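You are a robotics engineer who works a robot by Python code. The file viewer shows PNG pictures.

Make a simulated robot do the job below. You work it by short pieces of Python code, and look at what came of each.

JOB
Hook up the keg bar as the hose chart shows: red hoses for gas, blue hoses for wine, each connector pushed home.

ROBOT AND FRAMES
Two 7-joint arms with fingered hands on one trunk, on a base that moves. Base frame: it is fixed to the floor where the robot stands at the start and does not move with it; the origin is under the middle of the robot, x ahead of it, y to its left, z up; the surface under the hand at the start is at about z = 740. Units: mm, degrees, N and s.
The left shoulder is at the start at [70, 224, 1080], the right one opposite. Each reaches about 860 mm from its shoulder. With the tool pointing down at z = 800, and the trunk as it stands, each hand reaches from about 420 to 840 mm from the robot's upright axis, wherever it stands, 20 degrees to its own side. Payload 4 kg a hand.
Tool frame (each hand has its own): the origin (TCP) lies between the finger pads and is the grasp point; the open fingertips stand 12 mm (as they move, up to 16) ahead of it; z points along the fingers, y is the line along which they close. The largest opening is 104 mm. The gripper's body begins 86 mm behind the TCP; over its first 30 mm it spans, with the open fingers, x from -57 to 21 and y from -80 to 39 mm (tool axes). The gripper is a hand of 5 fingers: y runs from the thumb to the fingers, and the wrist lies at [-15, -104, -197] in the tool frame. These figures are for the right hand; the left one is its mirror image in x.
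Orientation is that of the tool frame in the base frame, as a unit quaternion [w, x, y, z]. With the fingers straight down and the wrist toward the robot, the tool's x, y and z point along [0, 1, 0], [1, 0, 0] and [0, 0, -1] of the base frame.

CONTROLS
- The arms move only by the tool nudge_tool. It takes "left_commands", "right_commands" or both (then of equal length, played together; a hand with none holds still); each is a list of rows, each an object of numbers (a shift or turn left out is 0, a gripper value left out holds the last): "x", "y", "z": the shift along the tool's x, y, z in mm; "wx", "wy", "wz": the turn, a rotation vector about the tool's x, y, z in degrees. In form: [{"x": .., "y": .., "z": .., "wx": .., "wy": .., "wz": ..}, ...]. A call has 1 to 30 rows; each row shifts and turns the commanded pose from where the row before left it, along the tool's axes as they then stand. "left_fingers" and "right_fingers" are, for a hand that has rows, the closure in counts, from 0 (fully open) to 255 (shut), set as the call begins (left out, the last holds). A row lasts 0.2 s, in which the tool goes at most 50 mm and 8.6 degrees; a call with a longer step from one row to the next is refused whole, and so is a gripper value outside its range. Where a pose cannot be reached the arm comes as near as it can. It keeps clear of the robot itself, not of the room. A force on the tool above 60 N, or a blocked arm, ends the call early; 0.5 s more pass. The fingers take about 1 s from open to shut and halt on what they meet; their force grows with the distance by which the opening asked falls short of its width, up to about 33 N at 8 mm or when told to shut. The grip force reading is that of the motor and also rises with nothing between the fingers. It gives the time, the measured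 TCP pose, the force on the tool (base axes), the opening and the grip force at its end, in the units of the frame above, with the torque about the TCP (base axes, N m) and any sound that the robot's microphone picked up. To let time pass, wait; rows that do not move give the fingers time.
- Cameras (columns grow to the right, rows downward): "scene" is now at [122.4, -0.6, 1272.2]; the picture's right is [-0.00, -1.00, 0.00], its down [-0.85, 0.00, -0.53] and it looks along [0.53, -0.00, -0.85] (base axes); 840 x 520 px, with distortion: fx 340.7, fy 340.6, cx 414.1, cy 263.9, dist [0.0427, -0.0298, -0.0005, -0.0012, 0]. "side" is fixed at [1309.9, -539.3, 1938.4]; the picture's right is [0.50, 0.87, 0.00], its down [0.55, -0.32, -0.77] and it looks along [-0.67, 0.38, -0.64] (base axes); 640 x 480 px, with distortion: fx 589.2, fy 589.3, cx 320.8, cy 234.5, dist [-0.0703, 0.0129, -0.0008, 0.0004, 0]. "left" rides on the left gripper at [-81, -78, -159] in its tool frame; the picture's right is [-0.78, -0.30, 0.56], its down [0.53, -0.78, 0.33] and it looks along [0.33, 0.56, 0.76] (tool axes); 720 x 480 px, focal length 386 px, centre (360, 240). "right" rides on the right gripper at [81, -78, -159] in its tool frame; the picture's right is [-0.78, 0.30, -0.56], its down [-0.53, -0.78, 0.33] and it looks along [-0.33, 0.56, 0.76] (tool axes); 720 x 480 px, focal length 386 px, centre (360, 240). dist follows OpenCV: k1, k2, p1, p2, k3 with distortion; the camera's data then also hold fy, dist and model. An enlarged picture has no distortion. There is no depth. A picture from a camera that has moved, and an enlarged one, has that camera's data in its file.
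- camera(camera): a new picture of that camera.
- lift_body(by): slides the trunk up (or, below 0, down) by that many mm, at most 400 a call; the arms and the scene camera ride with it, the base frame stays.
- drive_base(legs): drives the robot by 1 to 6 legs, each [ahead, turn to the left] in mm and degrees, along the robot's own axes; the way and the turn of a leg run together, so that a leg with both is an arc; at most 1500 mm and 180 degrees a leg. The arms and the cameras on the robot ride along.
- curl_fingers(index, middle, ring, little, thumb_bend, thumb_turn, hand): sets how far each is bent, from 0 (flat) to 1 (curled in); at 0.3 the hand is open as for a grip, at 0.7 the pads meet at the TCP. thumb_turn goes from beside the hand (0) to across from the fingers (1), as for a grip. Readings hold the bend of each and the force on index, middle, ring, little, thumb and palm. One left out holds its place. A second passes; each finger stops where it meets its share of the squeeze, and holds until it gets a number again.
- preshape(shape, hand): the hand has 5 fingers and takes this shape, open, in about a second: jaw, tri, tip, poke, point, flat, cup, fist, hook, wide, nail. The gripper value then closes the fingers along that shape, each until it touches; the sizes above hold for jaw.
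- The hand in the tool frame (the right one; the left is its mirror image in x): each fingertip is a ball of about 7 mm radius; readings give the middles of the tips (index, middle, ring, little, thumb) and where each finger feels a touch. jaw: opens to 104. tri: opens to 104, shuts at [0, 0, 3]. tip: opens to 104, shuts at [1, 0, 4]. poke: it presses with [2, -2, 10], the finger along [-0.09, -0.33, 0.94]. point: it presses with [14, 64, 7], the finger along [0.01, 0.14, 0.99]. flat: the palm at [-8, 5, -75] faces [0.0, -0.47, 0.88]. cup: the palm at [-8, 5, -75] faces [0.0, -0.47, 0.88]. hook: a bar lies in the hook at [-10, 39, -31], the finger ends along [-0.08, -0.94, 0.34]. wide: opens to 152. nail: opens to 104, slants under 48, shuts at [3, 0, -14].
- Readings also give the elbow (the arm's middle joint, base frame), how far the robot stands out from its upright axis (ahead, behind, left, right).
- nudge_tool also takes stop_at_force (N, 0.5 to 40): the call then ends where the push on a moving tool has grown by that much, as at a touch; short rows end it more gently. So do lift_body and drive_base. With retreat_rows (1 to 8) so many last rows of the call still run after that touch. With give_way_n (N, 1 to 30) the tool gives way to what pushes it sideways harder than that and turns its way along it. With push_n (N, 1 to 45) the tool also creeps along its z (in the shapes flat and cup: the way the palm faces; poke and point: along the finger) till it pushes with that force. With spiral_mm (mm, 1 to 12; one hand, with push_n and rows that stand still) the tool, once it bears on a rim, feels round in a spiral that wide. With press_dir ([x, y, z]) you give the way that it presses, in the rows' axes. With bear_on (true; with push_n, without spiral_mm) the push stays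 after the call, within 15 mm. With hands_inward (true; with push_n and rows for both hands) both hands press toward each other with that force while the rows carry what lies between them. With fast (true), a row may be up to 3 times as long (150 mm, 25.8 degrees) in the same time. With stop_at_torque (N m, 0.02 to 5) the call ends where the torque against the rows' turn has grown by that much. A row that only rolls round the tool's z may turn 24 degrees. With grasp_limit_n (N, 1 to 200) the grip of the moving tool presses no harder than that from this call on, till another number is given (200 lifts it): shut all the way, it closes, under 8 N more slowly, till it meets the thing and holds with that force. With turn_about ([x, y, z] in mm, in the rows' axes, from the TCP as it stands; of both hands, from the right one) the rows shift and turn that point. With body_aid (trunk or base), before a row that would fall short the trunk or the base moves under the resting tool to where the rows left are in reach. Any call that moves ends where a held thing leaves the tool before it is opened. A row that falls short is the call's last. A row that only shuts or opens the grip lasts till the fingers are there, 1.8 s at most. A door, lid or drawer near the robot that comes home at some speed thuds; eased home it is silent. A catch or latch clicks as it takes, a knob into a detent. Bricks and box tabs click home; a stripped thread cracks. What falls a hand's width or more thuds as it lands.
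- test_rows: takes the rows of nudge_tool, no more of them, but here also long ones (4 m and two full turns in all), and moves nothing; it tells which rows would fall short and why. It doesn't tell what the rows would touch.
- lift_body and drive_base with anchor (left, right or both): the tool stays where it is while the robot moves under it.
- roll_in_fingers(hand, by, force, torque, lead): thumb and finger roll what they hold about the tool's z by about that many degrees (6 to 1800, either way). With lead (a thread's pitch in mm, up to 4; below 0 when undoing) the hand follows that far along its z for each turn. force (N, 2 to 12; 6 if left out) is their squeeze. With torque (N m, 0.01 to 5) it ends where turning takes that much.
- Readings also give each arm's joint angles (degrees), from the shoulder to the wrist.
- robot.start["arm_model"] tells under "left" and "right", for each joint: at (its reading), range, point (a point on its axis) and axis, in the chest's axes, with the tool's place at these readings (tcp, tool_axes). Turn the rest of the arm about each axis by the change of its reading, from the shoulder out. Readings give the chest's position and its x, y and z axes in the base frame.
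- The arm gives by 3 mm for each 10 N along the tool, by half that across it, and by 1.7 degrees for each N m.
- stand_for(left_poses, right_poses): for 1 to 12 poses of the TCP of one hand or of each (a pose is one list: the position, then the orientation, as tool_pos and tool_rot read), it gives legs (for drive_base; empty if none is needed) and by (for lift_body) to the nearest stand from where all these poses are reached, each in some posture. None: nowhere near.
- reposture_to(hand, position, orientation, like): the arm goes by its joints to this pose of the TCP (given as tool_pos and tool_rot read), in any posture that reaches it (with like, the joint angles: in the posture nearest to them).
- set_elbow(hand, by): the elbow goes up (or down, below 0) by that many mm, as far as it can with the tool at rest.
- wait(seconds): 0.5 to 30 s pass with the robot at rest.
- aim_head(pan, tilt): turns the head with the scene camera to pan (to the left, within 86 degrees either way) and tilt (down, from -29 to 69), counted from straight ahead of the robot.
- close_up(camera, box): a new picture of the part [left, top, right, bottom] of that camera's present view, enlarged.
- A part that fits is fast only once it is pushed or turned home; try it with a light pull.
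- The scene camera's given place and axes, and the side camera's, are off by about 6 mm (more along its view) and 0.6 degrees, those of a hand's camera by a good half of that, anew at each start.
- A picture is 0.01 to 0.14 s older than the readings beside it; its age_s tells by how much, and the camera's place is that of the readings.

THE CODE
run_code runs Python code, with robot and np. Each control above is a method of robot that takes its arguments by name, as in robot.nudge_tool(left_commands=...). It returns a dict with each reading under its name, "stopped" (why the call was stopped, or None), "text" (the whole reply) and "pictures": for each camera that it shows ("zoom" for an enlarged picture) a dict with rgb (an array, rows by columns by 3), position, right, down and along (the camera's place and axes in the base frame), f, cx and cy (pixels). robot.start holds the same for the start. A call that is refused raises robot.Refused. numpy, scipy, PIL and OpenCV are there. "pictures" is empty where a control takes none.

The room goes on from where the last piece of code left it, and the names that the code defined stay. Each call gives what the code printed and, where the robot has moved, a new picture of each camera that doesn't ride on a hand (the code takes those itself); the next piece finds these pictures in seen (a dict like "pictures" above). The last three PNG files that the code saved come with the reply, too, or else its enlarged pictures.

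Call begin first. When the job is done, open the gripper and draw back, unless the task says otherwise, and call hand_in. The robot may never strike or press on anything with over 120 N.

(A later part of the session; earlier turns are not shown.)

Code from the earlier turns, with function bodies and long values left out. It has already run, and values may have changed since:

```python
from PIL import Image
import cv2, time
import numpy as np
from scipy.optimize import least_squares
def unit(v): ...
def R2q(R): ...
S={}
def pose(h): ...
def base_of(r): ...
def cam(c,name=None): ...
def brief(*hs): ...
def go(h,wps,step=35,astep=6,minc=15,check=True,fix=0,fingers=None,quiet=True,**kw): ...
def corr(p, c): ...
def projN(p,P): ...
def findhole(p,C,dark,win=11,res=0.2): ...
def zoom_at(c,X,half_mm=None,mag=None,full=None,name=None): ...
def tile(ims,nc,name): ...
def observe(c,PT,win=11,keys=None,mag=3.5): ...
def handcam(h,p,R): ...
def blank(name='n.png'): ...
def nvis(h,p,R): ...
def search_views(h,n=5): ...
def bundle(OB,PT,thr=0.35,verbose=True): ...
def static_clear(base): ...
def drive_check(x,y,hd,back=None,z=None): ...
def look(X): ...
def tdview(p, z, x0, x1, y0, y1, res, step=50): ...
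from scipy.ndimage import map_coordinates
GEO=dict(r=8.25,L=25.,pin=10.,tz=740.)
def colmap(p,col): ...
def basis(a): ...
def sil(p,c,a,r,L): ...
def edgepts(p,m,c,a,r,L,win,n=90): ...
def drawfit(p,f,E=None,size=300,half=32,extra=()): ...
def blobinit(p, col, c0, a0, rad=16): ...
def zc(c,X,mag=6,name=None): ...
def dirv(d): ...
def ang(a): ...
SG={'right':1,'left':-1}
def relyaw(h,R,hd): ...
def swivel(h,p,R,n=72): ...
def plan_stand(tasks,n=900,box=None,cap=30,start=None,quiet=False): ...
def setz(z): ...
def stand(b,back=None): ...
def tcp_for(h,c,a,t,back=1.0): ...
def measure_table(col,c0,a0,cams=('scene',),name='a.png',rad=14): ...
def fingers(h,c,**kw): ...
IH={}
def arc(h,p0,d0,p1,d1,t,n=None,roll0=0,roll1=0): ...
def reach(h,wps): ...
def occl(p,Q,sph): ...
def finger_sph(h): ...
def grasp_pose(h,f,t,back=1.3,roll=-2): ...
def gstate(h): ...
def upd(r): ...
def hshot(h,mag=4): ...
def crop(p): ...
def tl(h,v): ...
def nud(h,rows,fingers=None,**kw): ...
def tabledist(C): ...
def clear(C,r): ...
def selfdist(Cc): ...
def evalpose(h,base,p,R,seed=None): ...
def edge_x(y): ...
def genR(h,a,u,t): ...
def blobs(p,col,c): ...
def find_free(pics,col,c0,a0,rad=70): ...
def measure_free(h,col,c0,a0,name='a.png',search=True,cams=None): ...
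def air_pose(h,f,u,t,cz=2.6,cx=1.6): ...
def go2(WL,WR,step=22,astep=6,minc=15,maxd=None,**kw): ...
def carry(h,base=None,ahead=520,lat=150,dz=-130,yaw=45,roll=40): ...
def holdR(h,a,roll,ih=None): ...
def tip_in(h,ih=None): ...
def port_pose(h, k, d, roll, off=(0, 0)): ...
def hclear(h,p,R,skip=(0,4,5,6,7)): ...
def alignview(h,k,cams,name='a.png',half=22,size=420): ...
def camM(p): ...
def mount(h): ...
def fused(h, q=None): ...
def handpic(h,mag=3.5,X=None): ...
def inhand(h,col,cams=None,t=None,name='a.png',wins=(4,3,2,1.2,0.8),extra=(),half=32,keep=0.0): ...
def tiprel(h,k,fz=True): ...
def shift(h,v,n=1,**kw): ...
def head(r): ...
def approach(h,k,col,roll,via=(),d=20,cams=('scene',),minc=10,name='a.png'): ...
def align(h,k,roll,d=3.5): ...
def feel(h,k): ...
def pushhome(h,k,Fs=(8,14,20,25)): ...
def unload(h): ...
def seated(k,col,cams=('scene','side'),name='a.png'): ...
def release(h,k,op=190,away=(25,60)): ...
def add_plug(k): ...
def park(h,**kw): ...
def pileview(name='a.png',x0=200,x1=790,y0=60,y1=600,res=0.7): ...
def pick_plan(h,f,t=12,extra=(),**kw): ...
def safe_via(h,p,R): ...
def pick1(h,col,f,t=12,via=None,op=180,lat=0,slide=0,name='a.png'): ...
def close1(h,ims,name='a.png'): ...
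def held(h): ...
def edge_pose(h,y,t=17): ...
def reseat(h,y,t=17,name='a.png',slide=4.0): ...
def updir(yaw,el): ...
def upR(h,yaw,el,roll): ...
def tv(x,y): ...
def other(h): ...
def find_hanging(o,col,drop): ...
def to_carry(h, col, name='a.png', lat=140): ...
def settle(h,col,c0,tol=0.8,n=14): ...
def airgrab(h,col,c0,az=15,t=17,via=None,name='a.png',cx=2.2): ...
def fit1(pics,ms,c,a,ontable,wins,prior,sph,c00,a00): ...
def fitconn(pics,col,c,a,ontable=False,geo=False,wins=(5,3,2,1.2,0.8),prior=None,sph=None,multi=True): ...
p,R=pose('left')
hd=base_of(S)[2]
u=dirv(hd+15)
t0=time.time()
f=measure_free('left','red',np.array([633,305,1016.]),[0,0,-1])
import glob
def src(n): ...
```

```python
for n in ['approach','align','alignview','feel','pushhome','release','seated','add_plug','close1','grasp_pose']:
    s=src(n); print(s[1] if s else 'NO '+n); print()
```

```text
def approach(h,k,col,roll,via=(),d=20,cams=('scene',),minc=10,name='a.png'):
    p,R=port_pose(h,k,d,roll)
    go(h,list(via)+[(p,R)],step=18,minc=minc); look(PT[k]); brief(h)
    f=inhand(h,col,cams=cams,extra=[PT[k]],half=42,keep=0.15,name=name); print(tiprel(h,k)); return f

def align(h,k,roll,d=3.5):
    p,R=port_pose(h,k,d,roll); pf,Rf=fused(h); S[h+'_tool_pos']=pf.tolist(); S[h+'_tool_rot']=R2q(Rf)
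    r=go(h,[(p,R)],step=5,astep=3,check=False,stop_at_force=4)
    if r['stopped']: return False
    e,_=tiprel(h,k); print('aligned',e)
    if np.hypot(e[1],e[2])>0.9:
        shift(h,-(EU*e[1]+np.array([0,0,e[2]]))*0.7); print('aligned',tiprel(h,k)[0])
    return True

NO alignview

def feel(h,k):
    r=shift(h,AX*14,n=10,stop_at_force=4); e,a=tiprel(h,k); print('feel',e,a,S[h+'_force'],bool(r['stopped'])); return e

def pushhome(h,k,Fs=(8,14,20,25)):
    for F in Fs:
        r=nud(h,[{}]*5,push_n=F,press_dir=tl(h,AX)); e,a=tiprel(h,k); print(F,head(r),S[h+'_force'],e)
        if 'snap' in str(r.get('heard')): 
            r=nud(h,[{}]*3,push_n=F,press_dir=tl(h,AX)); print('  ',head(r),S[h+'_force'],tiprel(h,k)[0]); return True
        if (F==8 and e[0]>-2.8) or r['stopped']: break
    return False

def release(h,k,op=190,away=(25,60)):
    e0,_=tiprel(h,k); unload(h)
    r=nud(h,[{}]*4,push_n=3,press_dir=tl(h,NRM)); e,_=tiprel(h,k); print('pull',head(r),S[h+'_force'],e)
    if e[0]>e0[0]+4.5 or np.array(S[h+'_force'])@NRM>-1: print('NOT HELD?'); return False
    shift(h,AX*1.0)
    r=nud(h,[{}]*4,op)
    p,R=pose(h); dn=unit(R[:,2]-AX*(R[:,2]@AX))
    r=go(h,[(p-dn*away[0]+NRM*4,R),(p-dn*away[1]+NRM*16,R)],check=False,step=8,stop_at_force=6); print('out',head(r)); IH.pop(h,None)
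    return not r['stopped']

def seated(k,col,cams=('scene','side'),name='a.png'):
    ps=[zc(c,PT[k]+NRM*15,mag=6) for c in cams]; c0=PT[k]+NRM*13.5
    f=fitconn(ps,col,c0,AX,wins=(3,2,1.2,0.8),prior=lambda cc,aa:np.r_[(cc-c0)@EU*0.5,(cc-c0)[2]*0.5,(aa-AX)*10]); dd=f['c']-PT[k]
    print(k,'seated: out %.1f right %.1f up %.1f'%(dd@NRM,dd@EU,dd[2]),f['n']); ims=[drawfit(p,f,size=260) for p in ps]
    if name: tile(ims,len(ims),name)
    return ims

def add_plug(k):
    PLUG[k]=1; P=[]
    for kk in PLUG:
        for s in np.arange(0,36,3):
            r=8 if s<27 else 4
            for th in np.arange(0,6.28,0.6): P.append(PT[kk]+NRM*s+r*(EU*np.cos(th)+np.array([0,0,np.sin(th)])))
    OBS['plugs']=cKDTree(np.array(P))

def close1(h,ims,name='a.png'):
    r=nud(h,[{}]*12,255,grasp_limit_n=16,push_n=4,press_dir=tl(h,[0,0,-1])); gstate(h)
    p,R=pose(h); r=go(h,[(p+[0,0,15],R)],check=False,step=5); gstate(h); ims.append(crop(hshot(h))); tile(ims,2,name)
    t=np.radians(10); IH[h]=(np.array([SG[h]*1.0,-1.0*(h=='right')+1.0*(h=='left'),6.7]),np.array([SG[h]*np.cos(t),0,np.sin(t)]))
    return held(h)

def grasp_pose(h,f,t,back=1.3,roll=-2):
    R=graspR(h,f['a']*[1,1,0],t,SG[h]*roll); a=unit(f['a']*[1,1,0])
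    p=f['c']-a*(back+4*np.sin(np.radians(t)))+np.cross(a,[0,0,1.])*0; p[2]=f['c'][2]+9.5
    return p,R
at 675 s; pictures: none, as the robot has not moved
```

```python
for n in ['fitconn','drawfit','colmap','find_free','blobs','blobinit','finger_sph','zc','handpic','tip_in','hshot','crop','look']:
    s=src(n); print(s[1] if s else 'NO '+n); print()
```

```text
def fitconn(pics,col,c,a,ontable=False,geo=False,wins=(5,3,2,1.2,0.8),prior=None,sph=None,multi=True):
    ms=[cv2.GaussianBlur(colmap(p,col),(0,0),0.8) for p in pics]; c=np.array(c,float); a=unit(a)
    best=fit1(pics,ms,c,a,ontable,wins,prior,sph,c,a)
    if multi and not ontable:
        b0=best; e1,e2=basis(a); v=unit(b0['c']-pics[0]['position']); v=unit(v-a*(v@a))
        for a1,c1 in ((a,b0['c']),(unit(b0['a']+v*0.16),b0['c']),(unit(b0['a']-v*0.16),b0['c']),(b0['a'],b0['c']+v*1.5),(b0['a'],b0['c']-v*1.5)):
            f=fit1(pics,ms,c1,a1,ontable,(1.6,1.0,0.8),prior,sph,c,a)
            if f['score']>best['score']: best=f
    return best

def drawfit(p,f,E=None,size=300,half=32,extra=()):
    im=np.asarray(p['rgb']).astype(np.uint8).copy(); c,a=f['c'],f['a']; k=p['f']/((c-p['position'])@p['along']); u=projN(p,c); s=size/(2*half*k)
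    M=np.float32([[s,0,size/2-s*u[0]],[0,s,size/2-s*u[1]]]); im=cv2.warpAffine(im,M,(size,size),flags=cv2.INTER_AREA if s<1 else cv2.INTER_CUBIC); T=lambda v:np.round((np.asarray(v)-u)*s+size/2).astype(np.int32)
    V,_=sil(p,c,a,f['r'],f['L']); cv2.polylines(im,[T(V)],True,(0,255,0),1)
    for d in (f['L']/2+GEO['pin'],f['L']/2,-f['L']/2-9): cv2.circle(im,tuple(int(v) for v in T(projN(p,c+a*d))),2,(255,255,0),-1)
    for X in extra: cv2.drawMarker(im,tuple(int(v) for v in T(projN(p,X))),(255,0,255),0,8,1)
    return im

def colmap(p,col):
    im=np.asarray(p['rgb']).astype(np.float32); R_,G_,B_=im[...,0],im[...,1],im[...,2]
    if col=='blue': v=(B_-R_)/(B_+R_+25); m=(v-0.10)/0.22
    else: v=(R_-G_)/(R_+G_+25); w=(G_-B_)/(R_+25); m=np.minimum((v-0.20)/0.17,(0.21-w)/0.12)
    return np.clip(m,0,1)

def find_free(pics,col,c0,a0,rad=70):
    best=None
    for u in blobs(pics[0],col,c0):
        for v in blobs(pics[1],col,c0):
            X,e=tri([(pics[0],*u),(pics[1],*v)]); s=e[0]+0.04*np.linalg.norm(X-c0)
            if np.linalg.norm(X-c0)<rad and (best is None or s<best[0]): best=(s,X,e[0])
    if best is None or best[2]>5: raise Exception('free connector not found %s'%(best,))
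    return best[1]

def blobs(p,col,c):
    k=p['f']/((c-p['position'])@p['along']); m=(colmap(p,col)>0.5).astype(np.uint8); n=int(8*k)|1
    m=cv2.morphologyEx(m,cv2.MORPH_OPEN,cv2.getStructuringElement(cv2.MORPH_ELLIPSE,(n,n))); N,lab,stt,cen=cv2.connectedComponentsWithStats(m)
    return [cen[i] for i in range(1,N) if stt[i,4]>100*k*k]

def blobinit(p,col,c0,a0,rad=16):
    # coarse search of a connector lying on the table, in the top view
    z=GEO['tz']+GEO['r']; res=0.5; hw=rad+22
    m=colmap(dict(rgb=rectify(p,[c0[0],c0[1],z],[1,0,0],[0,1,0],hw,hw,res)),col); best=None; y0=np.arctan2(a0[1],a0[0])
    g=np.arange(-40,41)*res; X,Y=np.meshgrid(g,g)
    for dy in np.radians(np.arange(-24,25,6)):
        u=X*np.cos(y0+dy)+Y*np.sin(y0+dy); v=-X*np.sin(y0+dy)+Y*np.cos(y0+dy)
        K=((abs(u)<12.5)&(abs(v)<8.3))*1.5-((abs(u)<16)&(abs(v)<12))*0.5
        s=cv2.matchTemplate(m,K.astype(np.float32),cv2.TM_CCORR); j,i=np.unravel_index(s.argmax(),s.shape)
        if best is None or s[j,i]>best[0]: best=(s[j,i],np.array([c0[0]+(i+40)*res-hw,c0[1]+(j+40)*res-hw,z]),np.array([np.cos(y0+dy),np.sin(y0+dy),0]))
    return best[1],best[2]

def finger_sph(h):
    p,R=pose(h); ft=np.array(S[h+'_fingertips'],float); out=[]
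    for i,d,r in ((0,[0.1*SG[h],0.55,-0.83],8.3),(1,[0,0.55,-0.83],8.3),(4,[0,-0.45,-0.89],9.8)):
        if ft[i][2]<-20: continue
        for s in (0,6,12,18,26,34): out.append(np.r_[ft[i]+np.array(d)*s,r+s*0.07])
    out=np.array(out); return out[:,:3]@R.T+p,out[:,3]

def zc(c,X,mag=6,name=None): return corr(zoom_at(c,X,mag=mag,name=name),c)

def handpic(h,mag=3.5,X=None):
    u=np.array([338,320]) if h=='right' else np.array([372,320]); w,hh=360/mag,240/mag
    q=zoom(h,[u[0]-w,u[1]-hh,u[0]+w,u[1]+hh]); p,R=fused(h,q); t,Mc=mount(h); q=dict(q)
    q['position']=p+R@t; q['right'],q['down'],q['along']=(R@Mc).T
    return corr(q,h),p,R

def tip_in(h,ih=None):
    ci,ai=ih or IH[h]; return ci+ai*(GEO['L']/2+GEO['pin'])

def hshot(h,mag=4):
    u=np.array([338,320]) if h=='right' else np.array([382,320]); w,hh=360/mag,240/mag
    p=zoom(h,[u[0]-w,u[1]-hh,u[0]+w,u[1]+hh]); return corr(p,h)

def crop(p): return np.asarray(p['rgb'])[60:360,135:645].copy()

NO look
at 675 s; pictures: none, as the robot has not moved
```

```python
print(src('fit1')[1]); print(src('sil')[1])
upd(robot.wait(seconds=3))
brief('left'); brief('right'); gstate('right'); print(base_of(S))
a=cam('scene'); b=cam('left'); c=cam('side')
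Image.fromarray(np.asarray(a['rgb'])).save('s.png'); Image.fromarray(np.asarray(b['rgb'])).save('l.png'); Image.fromarray(np.asarray(c['rgb'])).save('d.png')
```

```text
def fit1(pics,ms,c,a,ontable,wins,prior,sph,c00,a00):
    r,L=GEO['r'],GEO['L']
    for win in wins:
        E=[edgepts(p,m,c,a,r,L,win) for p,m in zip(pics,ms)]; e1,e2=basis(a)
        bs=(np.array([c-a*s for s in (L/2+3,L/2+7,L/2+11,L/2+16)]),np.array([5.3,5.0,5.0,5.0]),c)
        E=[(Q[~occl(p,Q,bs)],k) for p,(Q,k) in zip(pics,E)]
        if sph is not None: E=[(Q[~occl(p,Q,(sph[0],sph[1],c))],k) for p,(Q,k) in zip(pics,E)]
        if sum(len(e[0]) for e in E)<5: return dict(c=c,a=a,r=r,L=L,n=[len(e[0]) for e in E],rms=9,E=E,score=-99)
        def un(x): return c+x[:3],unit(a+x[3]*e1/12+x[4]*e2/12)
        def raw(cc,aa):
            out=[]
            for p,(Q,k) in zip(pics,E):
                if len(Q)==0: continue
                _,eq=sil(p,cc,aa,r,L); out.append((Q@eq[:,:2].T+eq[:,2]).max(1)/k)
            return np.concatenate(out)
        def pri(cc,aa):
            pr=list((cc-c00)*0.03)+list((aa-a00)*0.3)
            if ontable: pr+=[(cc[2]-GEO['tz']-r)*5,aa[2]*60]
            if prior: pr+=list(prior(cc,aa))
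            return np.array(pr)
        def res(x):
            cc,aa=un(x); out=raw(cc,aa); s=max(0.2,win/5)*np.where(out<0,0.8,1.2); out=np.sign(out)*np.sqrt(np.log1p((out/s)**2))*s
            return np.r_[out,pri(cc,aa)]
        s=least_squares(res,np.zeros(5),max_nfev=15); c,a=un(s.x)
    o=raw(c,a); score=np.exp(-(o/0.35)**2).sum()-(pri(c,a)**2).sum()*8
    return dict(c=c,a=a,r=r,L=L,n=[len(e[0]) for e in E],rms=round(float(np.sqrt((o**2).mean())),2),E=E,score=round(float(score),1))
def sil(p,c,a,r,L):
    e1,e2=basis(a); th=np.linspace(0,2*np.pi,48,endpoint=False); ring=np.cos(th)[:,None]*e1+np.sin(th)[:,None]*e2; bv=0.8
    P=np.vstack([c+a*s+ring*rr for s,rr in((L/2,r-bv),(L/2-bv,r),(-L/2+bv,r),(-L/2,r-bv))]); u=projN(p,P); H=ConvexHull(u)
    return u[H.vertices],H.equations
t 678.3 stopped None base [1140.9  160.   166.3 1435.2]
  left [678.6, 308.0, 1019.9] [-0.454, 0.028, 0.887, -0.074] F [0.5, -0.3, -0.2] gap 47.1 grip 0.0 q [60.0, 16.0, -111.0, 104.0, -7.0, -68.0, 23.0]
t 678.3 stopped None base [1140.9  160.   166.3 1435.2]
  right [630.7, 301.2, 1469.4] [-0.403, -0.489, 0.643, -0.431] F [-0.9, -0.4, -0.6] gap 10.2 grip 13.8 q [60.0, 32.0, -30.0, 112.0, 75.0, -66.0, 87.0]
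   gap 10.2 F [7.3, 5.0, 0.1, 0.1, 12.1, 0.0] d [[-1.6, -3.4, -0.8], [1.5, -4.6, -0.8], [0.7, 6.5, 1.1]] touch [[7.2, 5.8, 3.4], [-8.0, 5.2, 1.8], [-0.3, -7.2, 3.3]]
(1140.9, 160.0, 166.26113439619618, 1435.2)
at 678 s; pictures: scene, side, s.png, l.png, d.png
```

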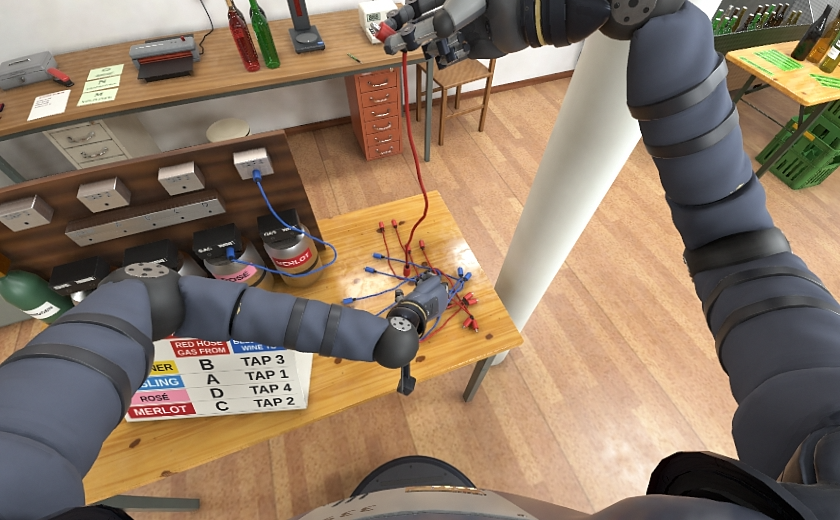

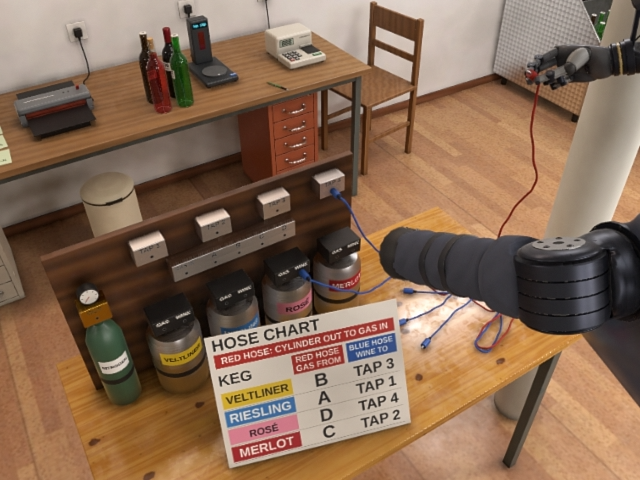

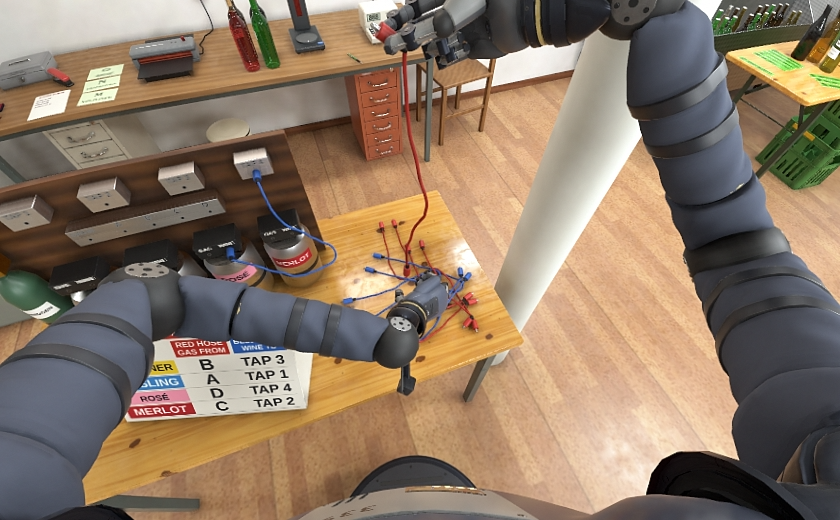

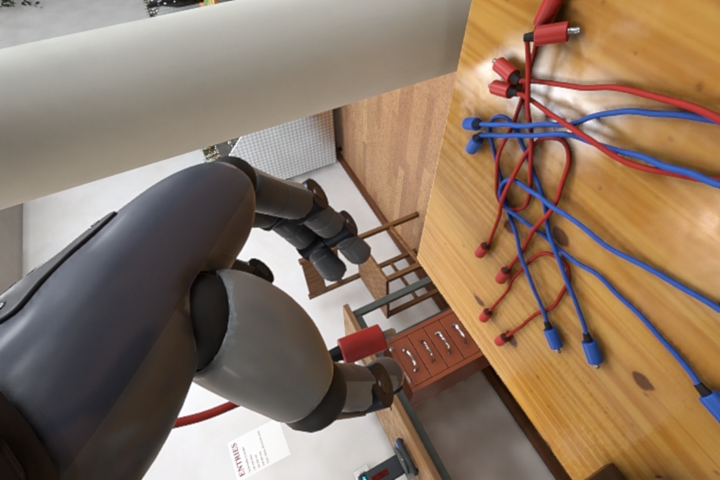

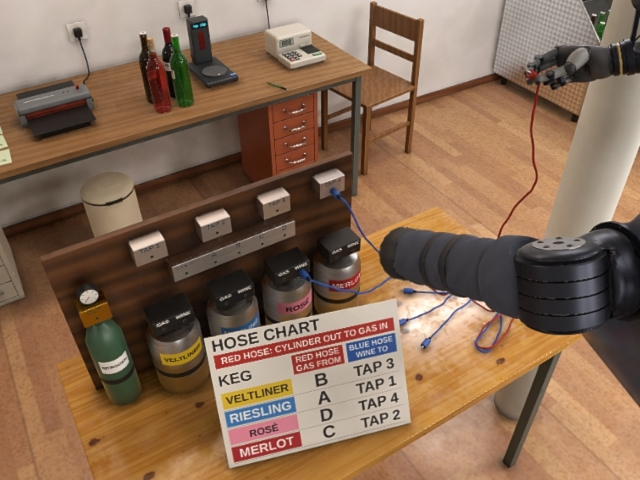

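```python
c0=np.array([626,308,1015.])
f=measure_free('left','red',c0,[0.1,-0.15,-0.98],name=None)
pl=zc('left',f['c'],mag=4); ps=zc('scene',f['c'],mag=6)
tile([drawfit(pl,f,size=480,half=30),drawfit(ps,f,size=480,half=30)],2,'a.png')
print(GEO)
```

```text
free [ 625.83  308.58 1015.29] [ 0.18 -0.16 -0.97] [16, 51] 0.48
{'r': 7.75, 'L': 26.5, 'pin': 8.7, 'tz': 739.3}
at 678 s; pictures: a.png
```

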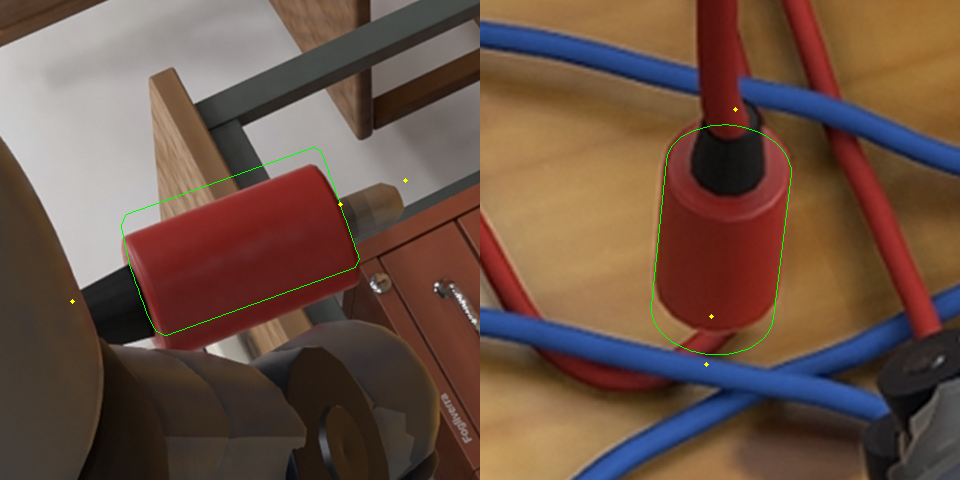

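```python
print(src('edgepts')[1]); print(src('occl')[1])
def dbg(p,f,i,size=480,half=30):
    im=np.asarray(p['rgb']).astype(np.uint8).copy()
    for q in f['E'][i][0]: cv2.circle(im,(int(round(q[0])),int(round(q[1]))),2,(0,255,255),-1)
    return drawfit(dict(p,rgb=im),f,size=size,half=half)
f1=fitconn([pl,ps],'red',f['c'],f['a'],sph=None); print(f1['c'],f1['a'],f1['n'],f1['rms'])
m=colmap(pl,'red'); 
tile([dbg(pl,f1,0),dbg(ps,f1,1),drawfit(dict(pl,rgb=np.dstack([m*255]*3)),f1,size=480,half=30)],3,'a.png')
```

```text
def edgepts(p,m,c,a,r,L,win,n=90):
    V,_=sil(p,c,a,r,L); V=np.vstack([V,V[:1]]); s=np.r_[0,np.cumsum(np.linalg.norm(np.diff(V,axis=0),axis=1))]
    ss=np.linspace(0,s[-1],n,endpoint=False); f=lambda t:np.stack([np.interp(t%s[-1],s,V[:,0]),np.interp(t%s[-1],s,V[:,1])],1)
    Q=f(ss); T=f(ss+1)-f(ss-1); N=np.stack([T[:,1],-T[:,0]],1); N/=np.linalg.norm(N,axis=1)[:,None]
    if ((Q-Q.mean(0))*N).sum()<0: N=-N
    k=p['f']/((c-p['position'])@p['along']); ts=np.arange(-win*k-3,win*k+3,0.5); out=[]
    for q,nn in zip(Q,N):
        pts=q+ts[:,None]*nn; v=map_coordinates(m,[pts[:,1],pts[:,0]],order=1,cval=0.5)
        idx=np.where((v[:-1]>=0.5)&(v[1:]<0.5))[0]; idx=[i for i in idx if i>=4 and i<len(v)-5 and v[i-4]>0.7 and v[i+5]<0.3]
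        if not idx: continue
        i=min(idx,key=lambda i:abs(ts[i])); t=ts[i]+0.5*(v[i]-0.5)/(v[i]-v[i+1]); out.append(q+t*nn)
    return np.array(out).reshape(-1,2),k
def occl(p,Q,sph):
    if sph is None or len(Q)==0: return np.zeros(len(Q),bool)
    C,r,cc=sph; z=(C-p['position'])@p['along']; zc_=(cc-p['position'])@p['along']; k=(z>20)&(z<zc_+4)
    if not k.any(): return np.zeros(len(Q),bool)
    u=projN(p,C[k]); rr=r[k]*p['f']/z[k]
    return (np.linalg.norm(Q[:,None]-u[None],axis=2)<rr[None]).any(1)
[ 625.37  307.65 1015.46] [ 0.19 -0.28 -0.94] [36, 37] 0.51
at 678 s; pictures: a.png
```

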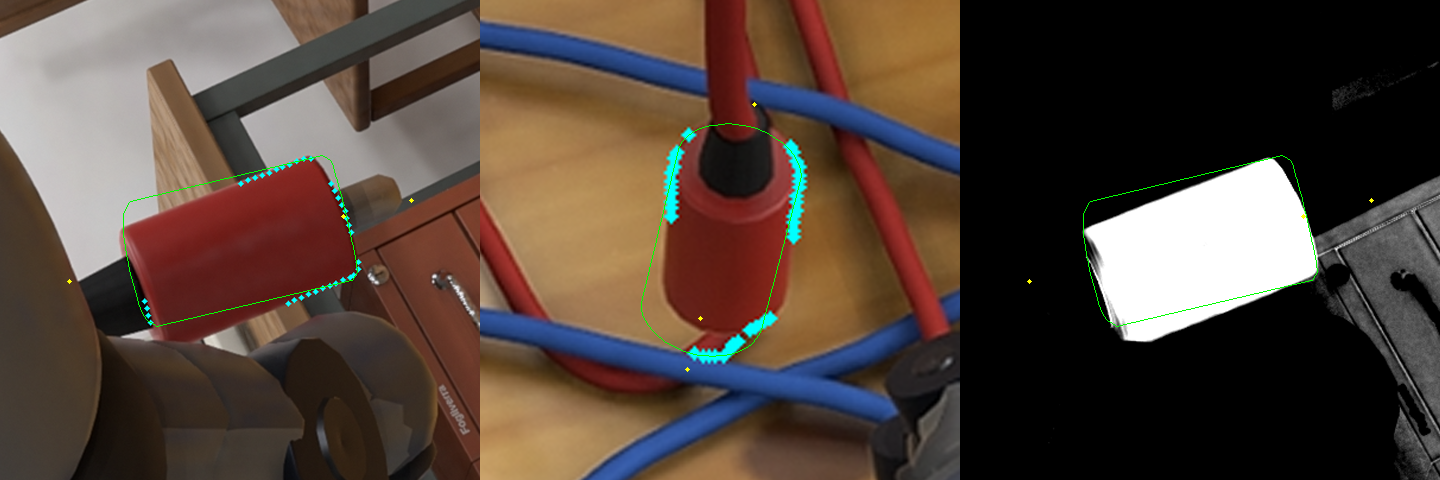

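```python
code10=r'''
def regfit(pics,ms,c,a,ontable,prior,sph,c00,a00,sigs=(1.5,0.8,0.4)):
    r,L=GEO['r'],GEO['L']; th=np.linspace(0,2*np.pi,64,endpoint=False); D=np.stack([np.cos(th),np.sin(th)],1)
    def outline(p,cc,aa):
        _,eq=sil(p,cc,aa,r,L); u0=projN(p,cc); den=D@eq[:,:2].T; num=-(eq[:,:2]@u0+eq[:,2])
        t=np.where(den>1e-6,num[None]/np.maximum(den,1e-6),1e9); j=t.argmin(1); return u0+D*t.min(1)[:,None],eq[j,:2]
    for sg in sigs:
        e1,e2=basis(a); dat=[]
        bs=(np.array([c-a*s for s in (L/2+3,L/2+7,L/2+11,L/2+16)]),np.array([5.3,5.0,5.0,5.0]),c)
        for p,m in zip(pics,ms):
            k=p['f']/((c-p['position'])@p['along']); Q,N=outline(p,c,a); ok=~occl(p,Q-N*k*sg,bs)
            if sph is not None: ok&=~occl(p,Q-N*k*sg,(sph[0],sph[1],c))
            dat.append((k,cv2.GaussianBlur(m,(0,0),max(0.5,sg*k*0.7)),ok))
        def un(x): return c+x[:3],unit(a+x[3]*e1/12+x[4]*e2/12)
        def res(x):
            cc,aa=un(x); out=[]
            for p,(k,mb,ok) in zip(pics,dat):
                Q,N=outline(p,cc,aa); Q,N=Q[ok],N[ok]; A=Q-N*k*sg*0.7; B=Q+N*k*sg*0.7
                out+=[1-map_coordinates(mb,[A[:,1],A[:,0]],order=1,cval=0.8),0.85*map_coordinates(mb,[B[:,1],B[:,0]],order=1,cval=0.2)]
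            pr=list((cc-c00)*0.02)+list((aa-a00)*0.3)
            if ontable: pr+=[(cc[2]-GEO['tz']-r)*5,aa[2]*60]
            if prior: pr+=list(np.array(prior(cc,aa))*0.7)
            return np.r_[np.concatenate(out),pr]
        def jac(x):
            return np.stack([(res(x+d)-res(x-d))/(2*sg*0.25) for d in np.eye(5)*sg*0.25],1)
        s=least_squares(res,np.zeros(5),jac=jac,max_nfev=8); c,a=un(s.x)
    return c,a,float(np.mean(s.fun**2))
def fitconn(pics,col,c,a,ontable=False,geo=False,wins=(5,3,2,1.2,0.8),prior=None,sph=None,multi=True):
    ms=[cv2.GaussianBlur(colmap(p,col),(0,0),0.8) for p in pics]; c=np.array(c,float); a=unit(a)
    c1,a1,e=regfit(pics,ms,c,a,ontable,prior,sph,c,a,sigs=((2.5,) if wins[0]>=4 else ())+(1.5,0.8,0.4))
    f=fit1(pics,ms,c1,a1,ontable,(0.9,0.7),prior,sph,c,a); f['reg']=round(e,3); f['dreg']=round(float(np.linalg.norm(f['c']-c1)),2)
    if multi and (e>0.09 or f['dreg']>0.8):
        g=fit1(pics,ms,c,a,ontable,wins,prior,sph,c,a); g['reg']=9; g['dreg']=round(float(np.linalg.norm(g['c']-c1)),2)
        if g['score']>f['score']+4: f=g
    return f
'''
open('/workdir/runs/start0/lib10.py','w').write(code10); exec(code10)
import time; t0=time.time()
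f1=fitconn([pl,ps],'red',f['c'],f['a'],sph=finger_sph('left')); print(f1['c'],f1['a'],f1['n'],f1['rms'],f1['reg'],f1['dreg'],time.time()-t0)
f2=fitconn([pl,ps],'red',f['c']+[2,-2,2],[0,0,-1],sph=finger_sph('left')); print(f2['c'],f2['a'],f2['n'],f2['rms'],f2['reg'],f2['dreg'],time.time()-t0)
tile([dbg(pl,f1,0),dbg(ps,f1,1)],2,'a.png')
```

```text
[ 624.03  309.54 1015.76] [-0.02 -0.07 -1.  ] [15, 66] 0.24 9 5.39 0.8859062194824219
[ 628.09  305.72 1016.58] [-0.6   0.12 -0.79] [49, 24] 0.36 0.243 0.38 1.7523863315582275
at 678 s; pictures: a.png
```

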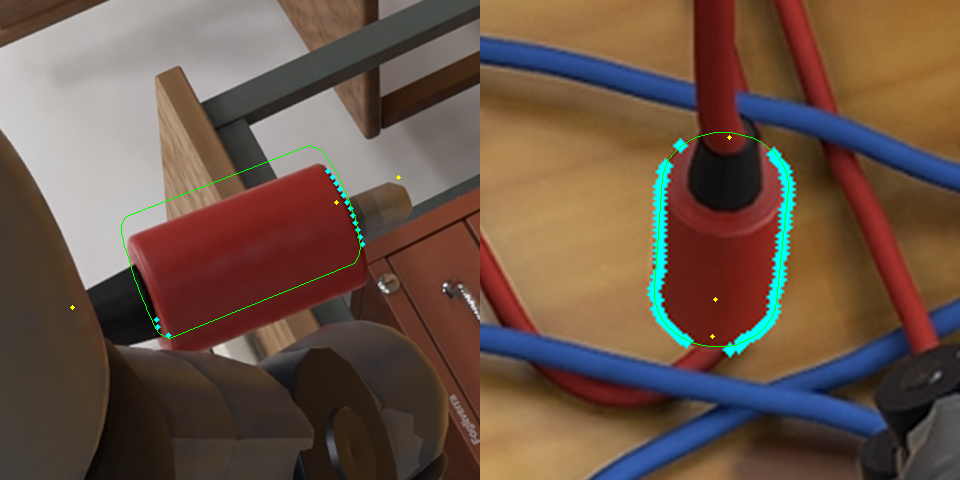

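```python
code10+=r'''
def fitconn(pics,col,c,a,ontable=False,geo=False,wins=(5,3,2,1.2,0.8),prior=None,sph=None,multi=True,epi=True):
    ms=[cv2.GaussianBlur(colmap(p,col),(0,0),0.8) for p in pics]; c=np.array(c,float); a=unit(a); offs=[]
    big=((2.5,) if wins[0]>=4 else ()); cs=c
    if epi and len(pics)>1 and not ontable:
        C=[]
        for p,m in zip(pics,ms):
            v=unit(c-p['position']); pr=lambda cc,aa:np.r_[((cc-c)@v)*0.15,(aa-a)*2.0,(np.array(prior(cc,aa))*0.5 if prior else [])]
            C.append(regfit([p],[m],c,a,False,pr,sph,c,a,sigs=big+(1.5,0.8,0.4))[0])
        v0=unit(C[0]-pics[0]['position'])
        for i in range(1,len(pics)):
            vi=unit(C[i]-pics[i]['position']); n=unit(np.cross(v0,vi)); o=float((C[0]-C[i])@n); offs.append(round(o,1))
            if abs(o)<5: pics[i]['position']=np.array(pics[i]['position'])+o*n
            if i==1:
                w=np.cross(n,vi); cs=C[0]+v0*(((C[1]-C[0])@w)/(v0@w))
                if np.linalg.norm(cs-c)>12: cs=c
        big=()
    c1,a1,e=regfit(pics,ms,cs,a,ontable,prior,sph,c,a,sigs=big+(1.5,0.8,0.4))
    f=fit1(pics,ms,c1,a1,ontable,(0.9,0.7),prior,sph,c,a); f['reg']=round(e,3); f['dreg']=round(float(np.linalg.norm(f['c']-c1)),2); f['off']=offs
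    f['rms']=(f['rms'],f['reg'],f['dreg'],offs)
    return f
'''
open('/workdir/runs/start0/lib10.py','w').write(code10); exec(code10)
for c_,a_ in ((f['c'],f['a']),(f['c']+[2,-2,2],[0,0,-1])):
    P2=[dict(pl),dict(ps)]; t0=time.time()
    f1=fitconn(P2,'red',c_,a_,sph=finger_sph('left')); print(f1['c'],f1['a'],f1['n'],f1['rms'],time.time()-t0)
tile([dbg(P2[0],f1,0),dbg(P2[1],f1,1)],2,'a.png')
```

```text
[ 623.57  307.01 1016.23] [-0.02 -0.07 -1.  ] [51, 68] (0.15, 0.1, 0.37, [2.6]) 1.0375323295593262
[ 623.57  307.01 1016.23] [-0.02 -0.07 -1.  ] [51, 68] (0.15, 0.1, 0.37, [2.6]) 0.7491159439086914
at 678 s; pictures: a.png
```

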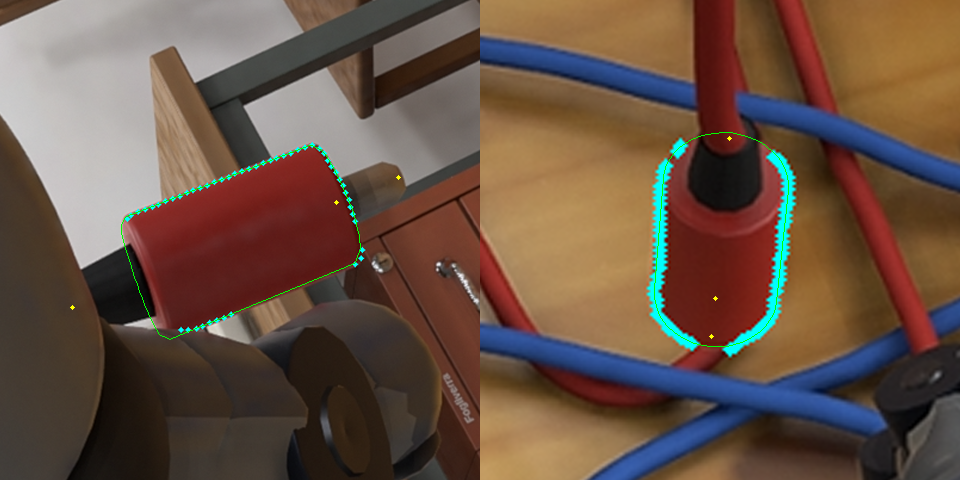

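```python
def sizedepth(p,col,f,sph=None):
    ms=[cv2.GaussianBlur(colmap(p,col),(0,0),0.8)]; a0=f['a']
    g=fit1([p],ms,f['c'],a0,False,(0.9,0.7,0.7),lambda cc,aa:(aa-a0)*10,sph,f['c'],a0); v=unit(f['c']-p['position'])
    return float((g['c']-f['c'])@v),g
d,g=sizedepth(P2[0],'red',f1,finger_sph('left')); print(d,g['n'],g['rms'],g['a'], np.linalg.norm(f1['c']-pl['position']))
d,g=sizedepth(P2[1],'red',f1); print(d,g['n'],g['rms'],g['a'], np.linalg.norm(f1['c']-ps['position']))
p,R=fused('left'); print(R.T@(f1['c']-p), R.T@f1['a'], R.T@unit(f1['c']-pl['position']))
print(S['left_fingertips'])
```

```text
-1.3770666137668255 [52] 0.13 [-0.01 -0.08 -1.  ] 238.60408702473688
2.8469344283146536 [67] 0.16 [-0.02 -0.07 -1.  ] 744.2024501979769
[29.95  2.2  46.75] [-0.8   0.09  0.6 ] [0.46 0.33 0.83]
[[-7.6, 31.4, 4.2], [7.1, 30.1, 4.7], [24.3, -6.9, -55.6], [35.4, -8.8, -61.5], [0.0, -32.4, 2.7]]
at 678 s; pictures: none, as the robot has not moved
```

```python
code10+=r'''
def hz(h,X,mag=3):
    q=dict(zoom_at(h,X,mag=mag)); p,R=fused(h,q); t,Mc=mount(h)
    q['position']=p+R@t; q['right'],q['down'],q['along']=(R@Mc).T
    S[h+'_tool_pos']=p.tolist(); S[h+'_tool_rot']=R2q(R)
    return corr(q,h)
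def measure_free(h,col,c0,a0,name='a.png',search=True):
    pics=[hz(h,c0,2 if search else 3.5),zc('scene',c0,mag=4 if search else 6)]
    c=find_free(pics,col,np.array(c0,float),a0) if search else c0
    sph=finger_sph(h); f=fitconn(pics,col,c,a0,sph=sph); d=0
    if f['n'][0]>30:
        d,_=sizedepth(pics[0],col,f,sph)
    f['ims']=[drawfit(p,f,half=40) for p in pics]
    if abs(d)<5: f['c']=f['c']+unit(f['c']-pics[0]['position'])*d*0.4
    print('free',f['c'],f['a'],f['n'],f['rms'],'dz',round(d,1))
    if name: tile(f['ims'],len(pics),name)
    return f
def sizedepth(p,col,f,sph=None):
    ms=[cv2.GaussianBlur(colmap(p,col),(0,0),0.8)]; a0=f['a']
    g=fit1([p],ms,f['c'],a0,False,(0.9,0.7,0.7),lambda cc,aa:(aa-a0)*10,sph,f['c'],a0); v=unit(f['c']-p['position'])
    return float((g['c']-f['c'])@v),g
def airnear(h,col,f,u,t=17,cx=2.2):
    p,R=air_pose(h,f,u,t,cx=cx); dn=unit(R[:,2]-f['a']*(R[:,2]@f['a']))
    go(h,[(p-dn*35,R),(p-dn*14,R)],step=12); settle(h,col,f['c'],n=8)
    return measure_free(h,col,f['c'],f['a'],name=None,search=False)
def airclose(h,col,f,u,t=17,cx=2.2,ims=(),name='a.png'):
    p,R=air_pose(h,f,u,t,cx=cx); ims=list(ims)
    go(h,[(p,R)],step=6); ims.append(crop(hshot(h))[:,(0 if h=='left' else 110):][:,:300])
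    r=nud(h,[{}]*12,255,grasp_limit_n=18); gstate(h)
    ims.append(crop(hshot(h))[:,(0 if h=='left' else 110):][:,:300]); tile(ims,len(ims) if len(ims)<5 else 3,name)
    tt=np.radians(t); IH[h]=(np.array([SG[h]*cx,-SG[h]*1.0,2.6]),np.array([SG[h]*np.cos(tt),0,np.sin(tt)]))
    return held(h)
'''
open('/workdir/runs/start0/lib10.py','w').write(code10); exec(code10)
u=dirv(base_of(S)[2]+15)
f=measure_free('left','red',f1['c'],f1['a'],search=False,name=None)
f2=airnear('left','red',f,u); tile(f['ims']+f2['ims'],4,'a.png')
p,R=pose('left'); print(R.T@(f2['c']-p),R.T@f2['a'])
```

```text
free [ 624.63  308.43 1016.72] [-0.02 -0.07 -1.  ] [68, 68] (0.16, 0.096, 0.23, [0.9]) dz -0.8
settled after 3
free [ 625.52  308.91 1018.24] [-0.06 -0.06 -1.  ] [62, 65] (0.27, 0.139, 0.3, [0.1]) dz 8.2
[ 2.34 -1.59 15.96] [-0.94  0.    0.33]
at 684 s; pictures: scene, side, a.png
```

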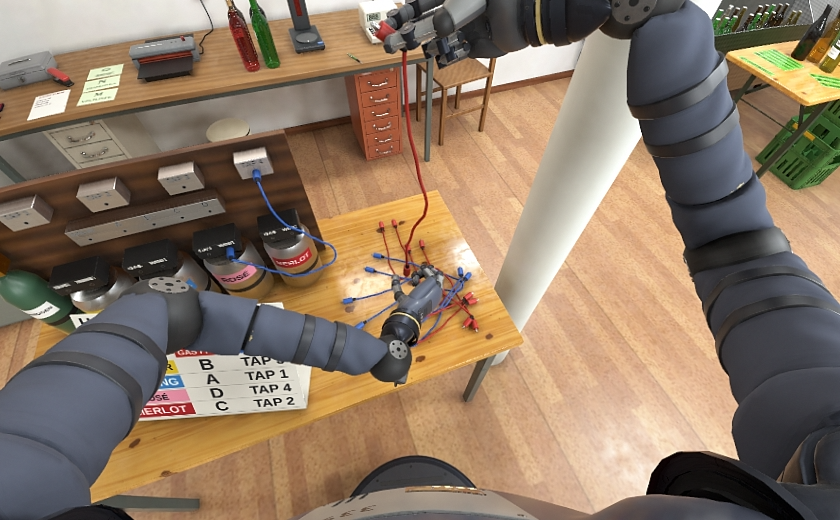

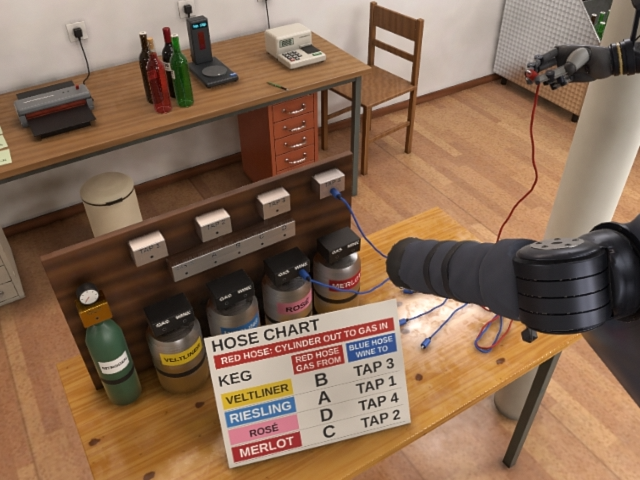

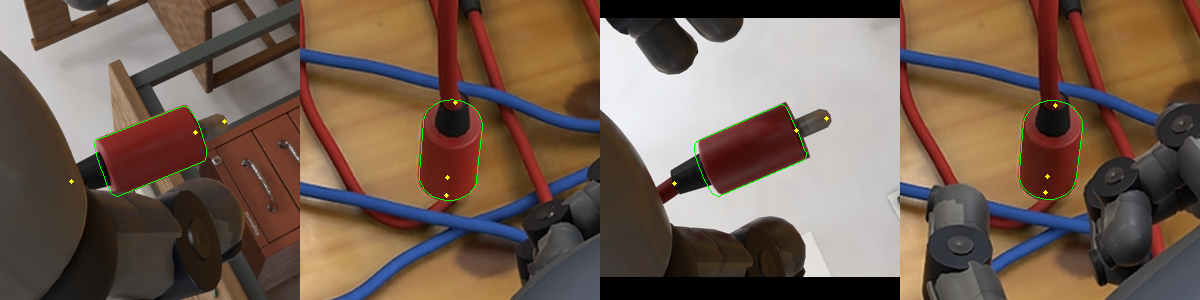

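```python
fa=dict(c=(f['c']+2*f2['c'])/3,a=unit(f['a']+2*f2['a']))
ok=airclose('left','red',fa,u); print(ok); brief('left'); gstate('right')
```

```text
gap 9.1 F [8.5, 7.0, 0.1, 0.1, 16.1, 0.0] d [[0.2, -3.7, 0.4], [-0.8, -4.1, -1.7], [-0.5, 5.4, -1.6]] touch [[-8.0, 7.1, 4.4], [8.9, 4.9, 2.2], [-0.3, -9.1, 1.4]]
True
t 688.7 stopped None base [1140.5  159.5  166.3 1435.2]
  left [625.5, 308.9, 1021.0] [-0.615, 0.013, 0.788, -0.03] F [0.4, -0.1, 0.4] gap 9.1 grip 18.1 q [57.0, 15.0, -117.0, 92.0, -34.0, -69.0, 32.0]
   gap 10.1 F [8.6, 3.7, 0.1, 0.0, 11.9, 0.0] d [[-0.9, -3.3, -0.3], [0.9, -3.7, -1.6], [0.9, 6.4, -2.7]] touch [[7.9, 5.9, 3.9], [-7.1, 6.1, 0.9], [1.0, -7.8, 0.8]]
at 689 s; pictures: scene, side, a.png
```

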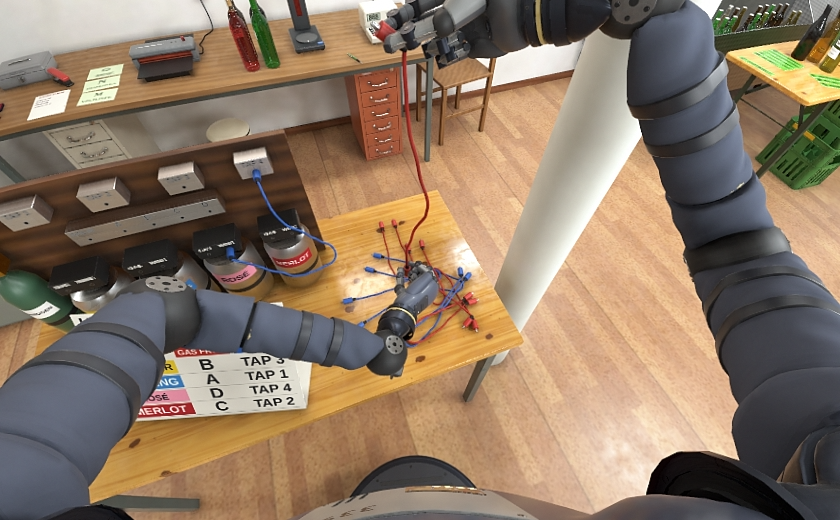

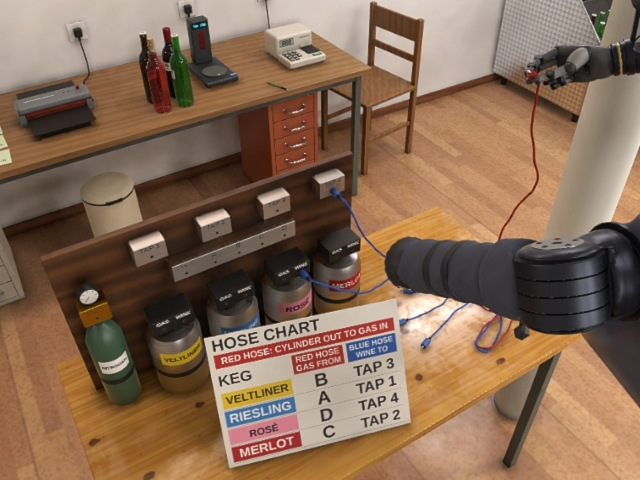

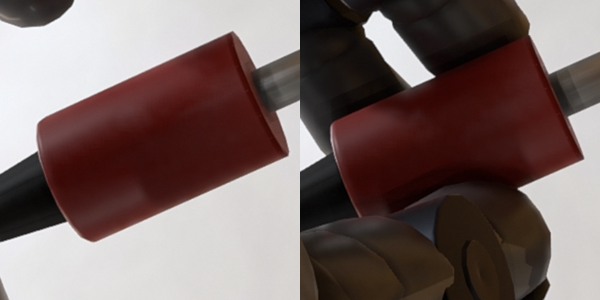

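```python
ok=to_carry('left','red'); print(ok); brief('left'); brief('right')
```

```text
OFF left 6.9 1.6 []
   gap 7.6 F [9.6, 9.4, 0.0, 0.0, 18.4, 0.1] d [[1.3, -3.6, 0.2], [-1.4, -3.6, -0.6], [-0.6, 6.1, -1.5]] touch [[-6.6, 6.0, 4.8], [8.1, 4.9, 2.4], [0.3, -8.7, 1.7]]
   gap 1.3 F [10.5, 5.8, 0.0, 0.1, 17.1, 0.0] d [[1.1, -4.5, 0.8], [0.9, -5.0, -2.7], [-0.6, 4.1, -2.0]] touch [[10.0, 4.0, 5.0], [-6.7, -0.2, 0.6], [4.0, -12.8, 1.9]]
left c [-2.29 -0.8   1.21] tilt 28.3 yaw -5.1 tip [-21.54  -2.76  11.58] [58, 23] (0.16, 0.058, 0.17, [-0.2])
right c [ 9.58 -0.34  8.83] tilt 41.2 yaw 18.5 tip [25.23  6.63 22.55] [38, 29] (0.28, 0.124, 0.18, [-2.7])
False
t 698.5 stopped None base [1141.   160.6  166.3 1433.7]
  left [606.2182695736645, 152.15777839423225, 1304.8189000442912] [-0.35453562472920835, 0.8310687038514297, -0.423786297351323, 0.06351751296949927] F [4.6, 9.2, -1.2] gap 7.6 grip 17.9 q [68.0, 35.0, -44.0, 101.0, 76.0, -113.0, 107.0]
t 698.5 stopped None base [1141.   160.6  166.3 1433.7]
  right [667.7676236645868, 414.4335845095502, 1303.839628505183] [-0.024845235149808825, -0.20789977146572183, 0.9095562033640907, -0.3589817714546965] F [-3.1, -9.0, -0.4] gap 0.6 grip 20.2 q [74.0, 40.0, -54.0, 101.0, 82.0, -105.0, 109.0]
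at 701 s; pictures: scene, side, a.png
```

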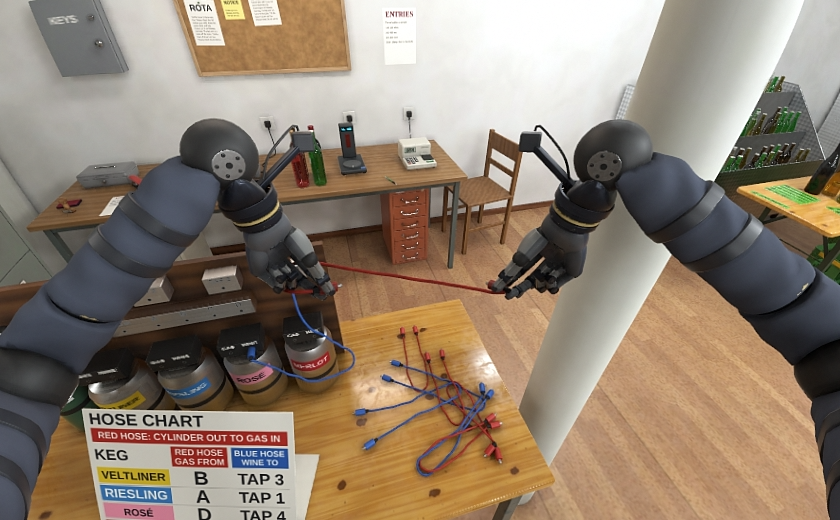

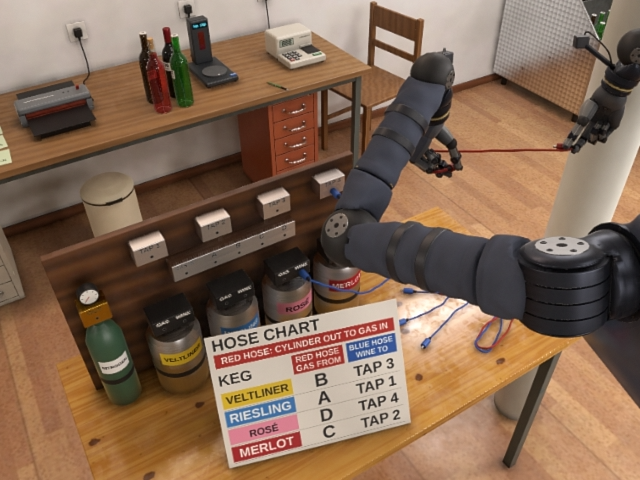

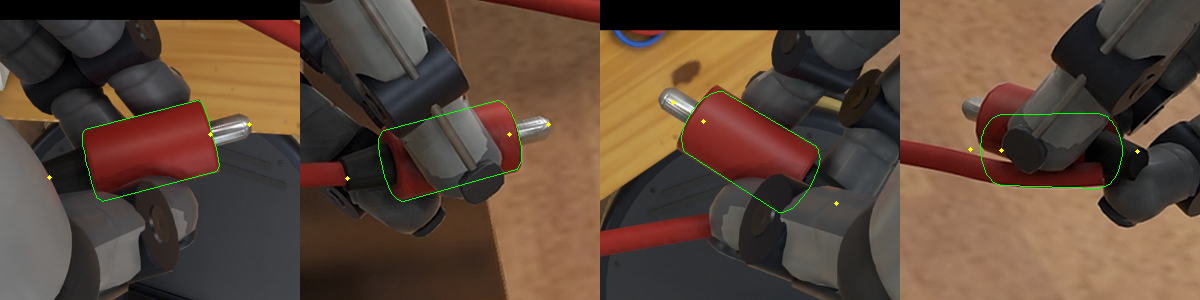

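```python
p,R=pose('right'); hd=base_of(S)[2]; L=dirv(hd+90); F=dirv(hd)
r=go('right',[(p+L*25+[0,0,-10],R),(p+L*80+F*20+[0,0,-100],R)],step=15); brief('left'); brief('right'); gstate('left'); gstate('right')
upd(robot.wait(seconds=1))
z=zc('scene',(pose('left')[0]+pose('right')[0])/2,mag=2.2,name='a.png')
```

```text
t 705.3 stopped None base [1140.5  160.3  166.3 1434.1]
  left [602.8, 148.0, 1305.7] [-0.355, 0.835, -0.416, 0.06] F [-0.7, 0.2, -0.4] gap 6.7 grip 12.6 q [68.0, 36.0, -43.0, 101.0, 76.0, -113.0, 108.0]
t 705.3 stopped None base [1140.5  160.3  166.3 1434.1]
  right [630.8, 343.8, 1204.2] [-0.024, -0.208, 0.91, -0.359] F [-0.4, 0.4, -0.8] gap 0.1 grip 13.7 q [70.0, 31.0, -66.0, 95.0, 73.0, -92.0, 113.0]
   gap 6.7 F [7.7, 7.0, 0.0, 0.0, 12.1, 0.1] d [[1.0, -3.9, 1.1], [-2.6, -1.1, -4.1], [-1.1, 5.4, -0.1]] touch [[-8.3, 7.5, 5.0], [5.5, 6.3, 0.3], [0.0, -7.0, 1.8]]
   gap 0.1 F [9.2, 9.1, 0.0, 0.1, 16.8, 0.1] d [[-0.2, -4.0, 0.4], [3.1, -3.6, -0.9], [-1.6, 4.7, -0.6]] touch [[9.4, 6.3, 6.2], [-6.3, -0.4, 1.6], [3.6, -9.8, 3.9]]
at 706 s; pictures: scene, side, a.png
```

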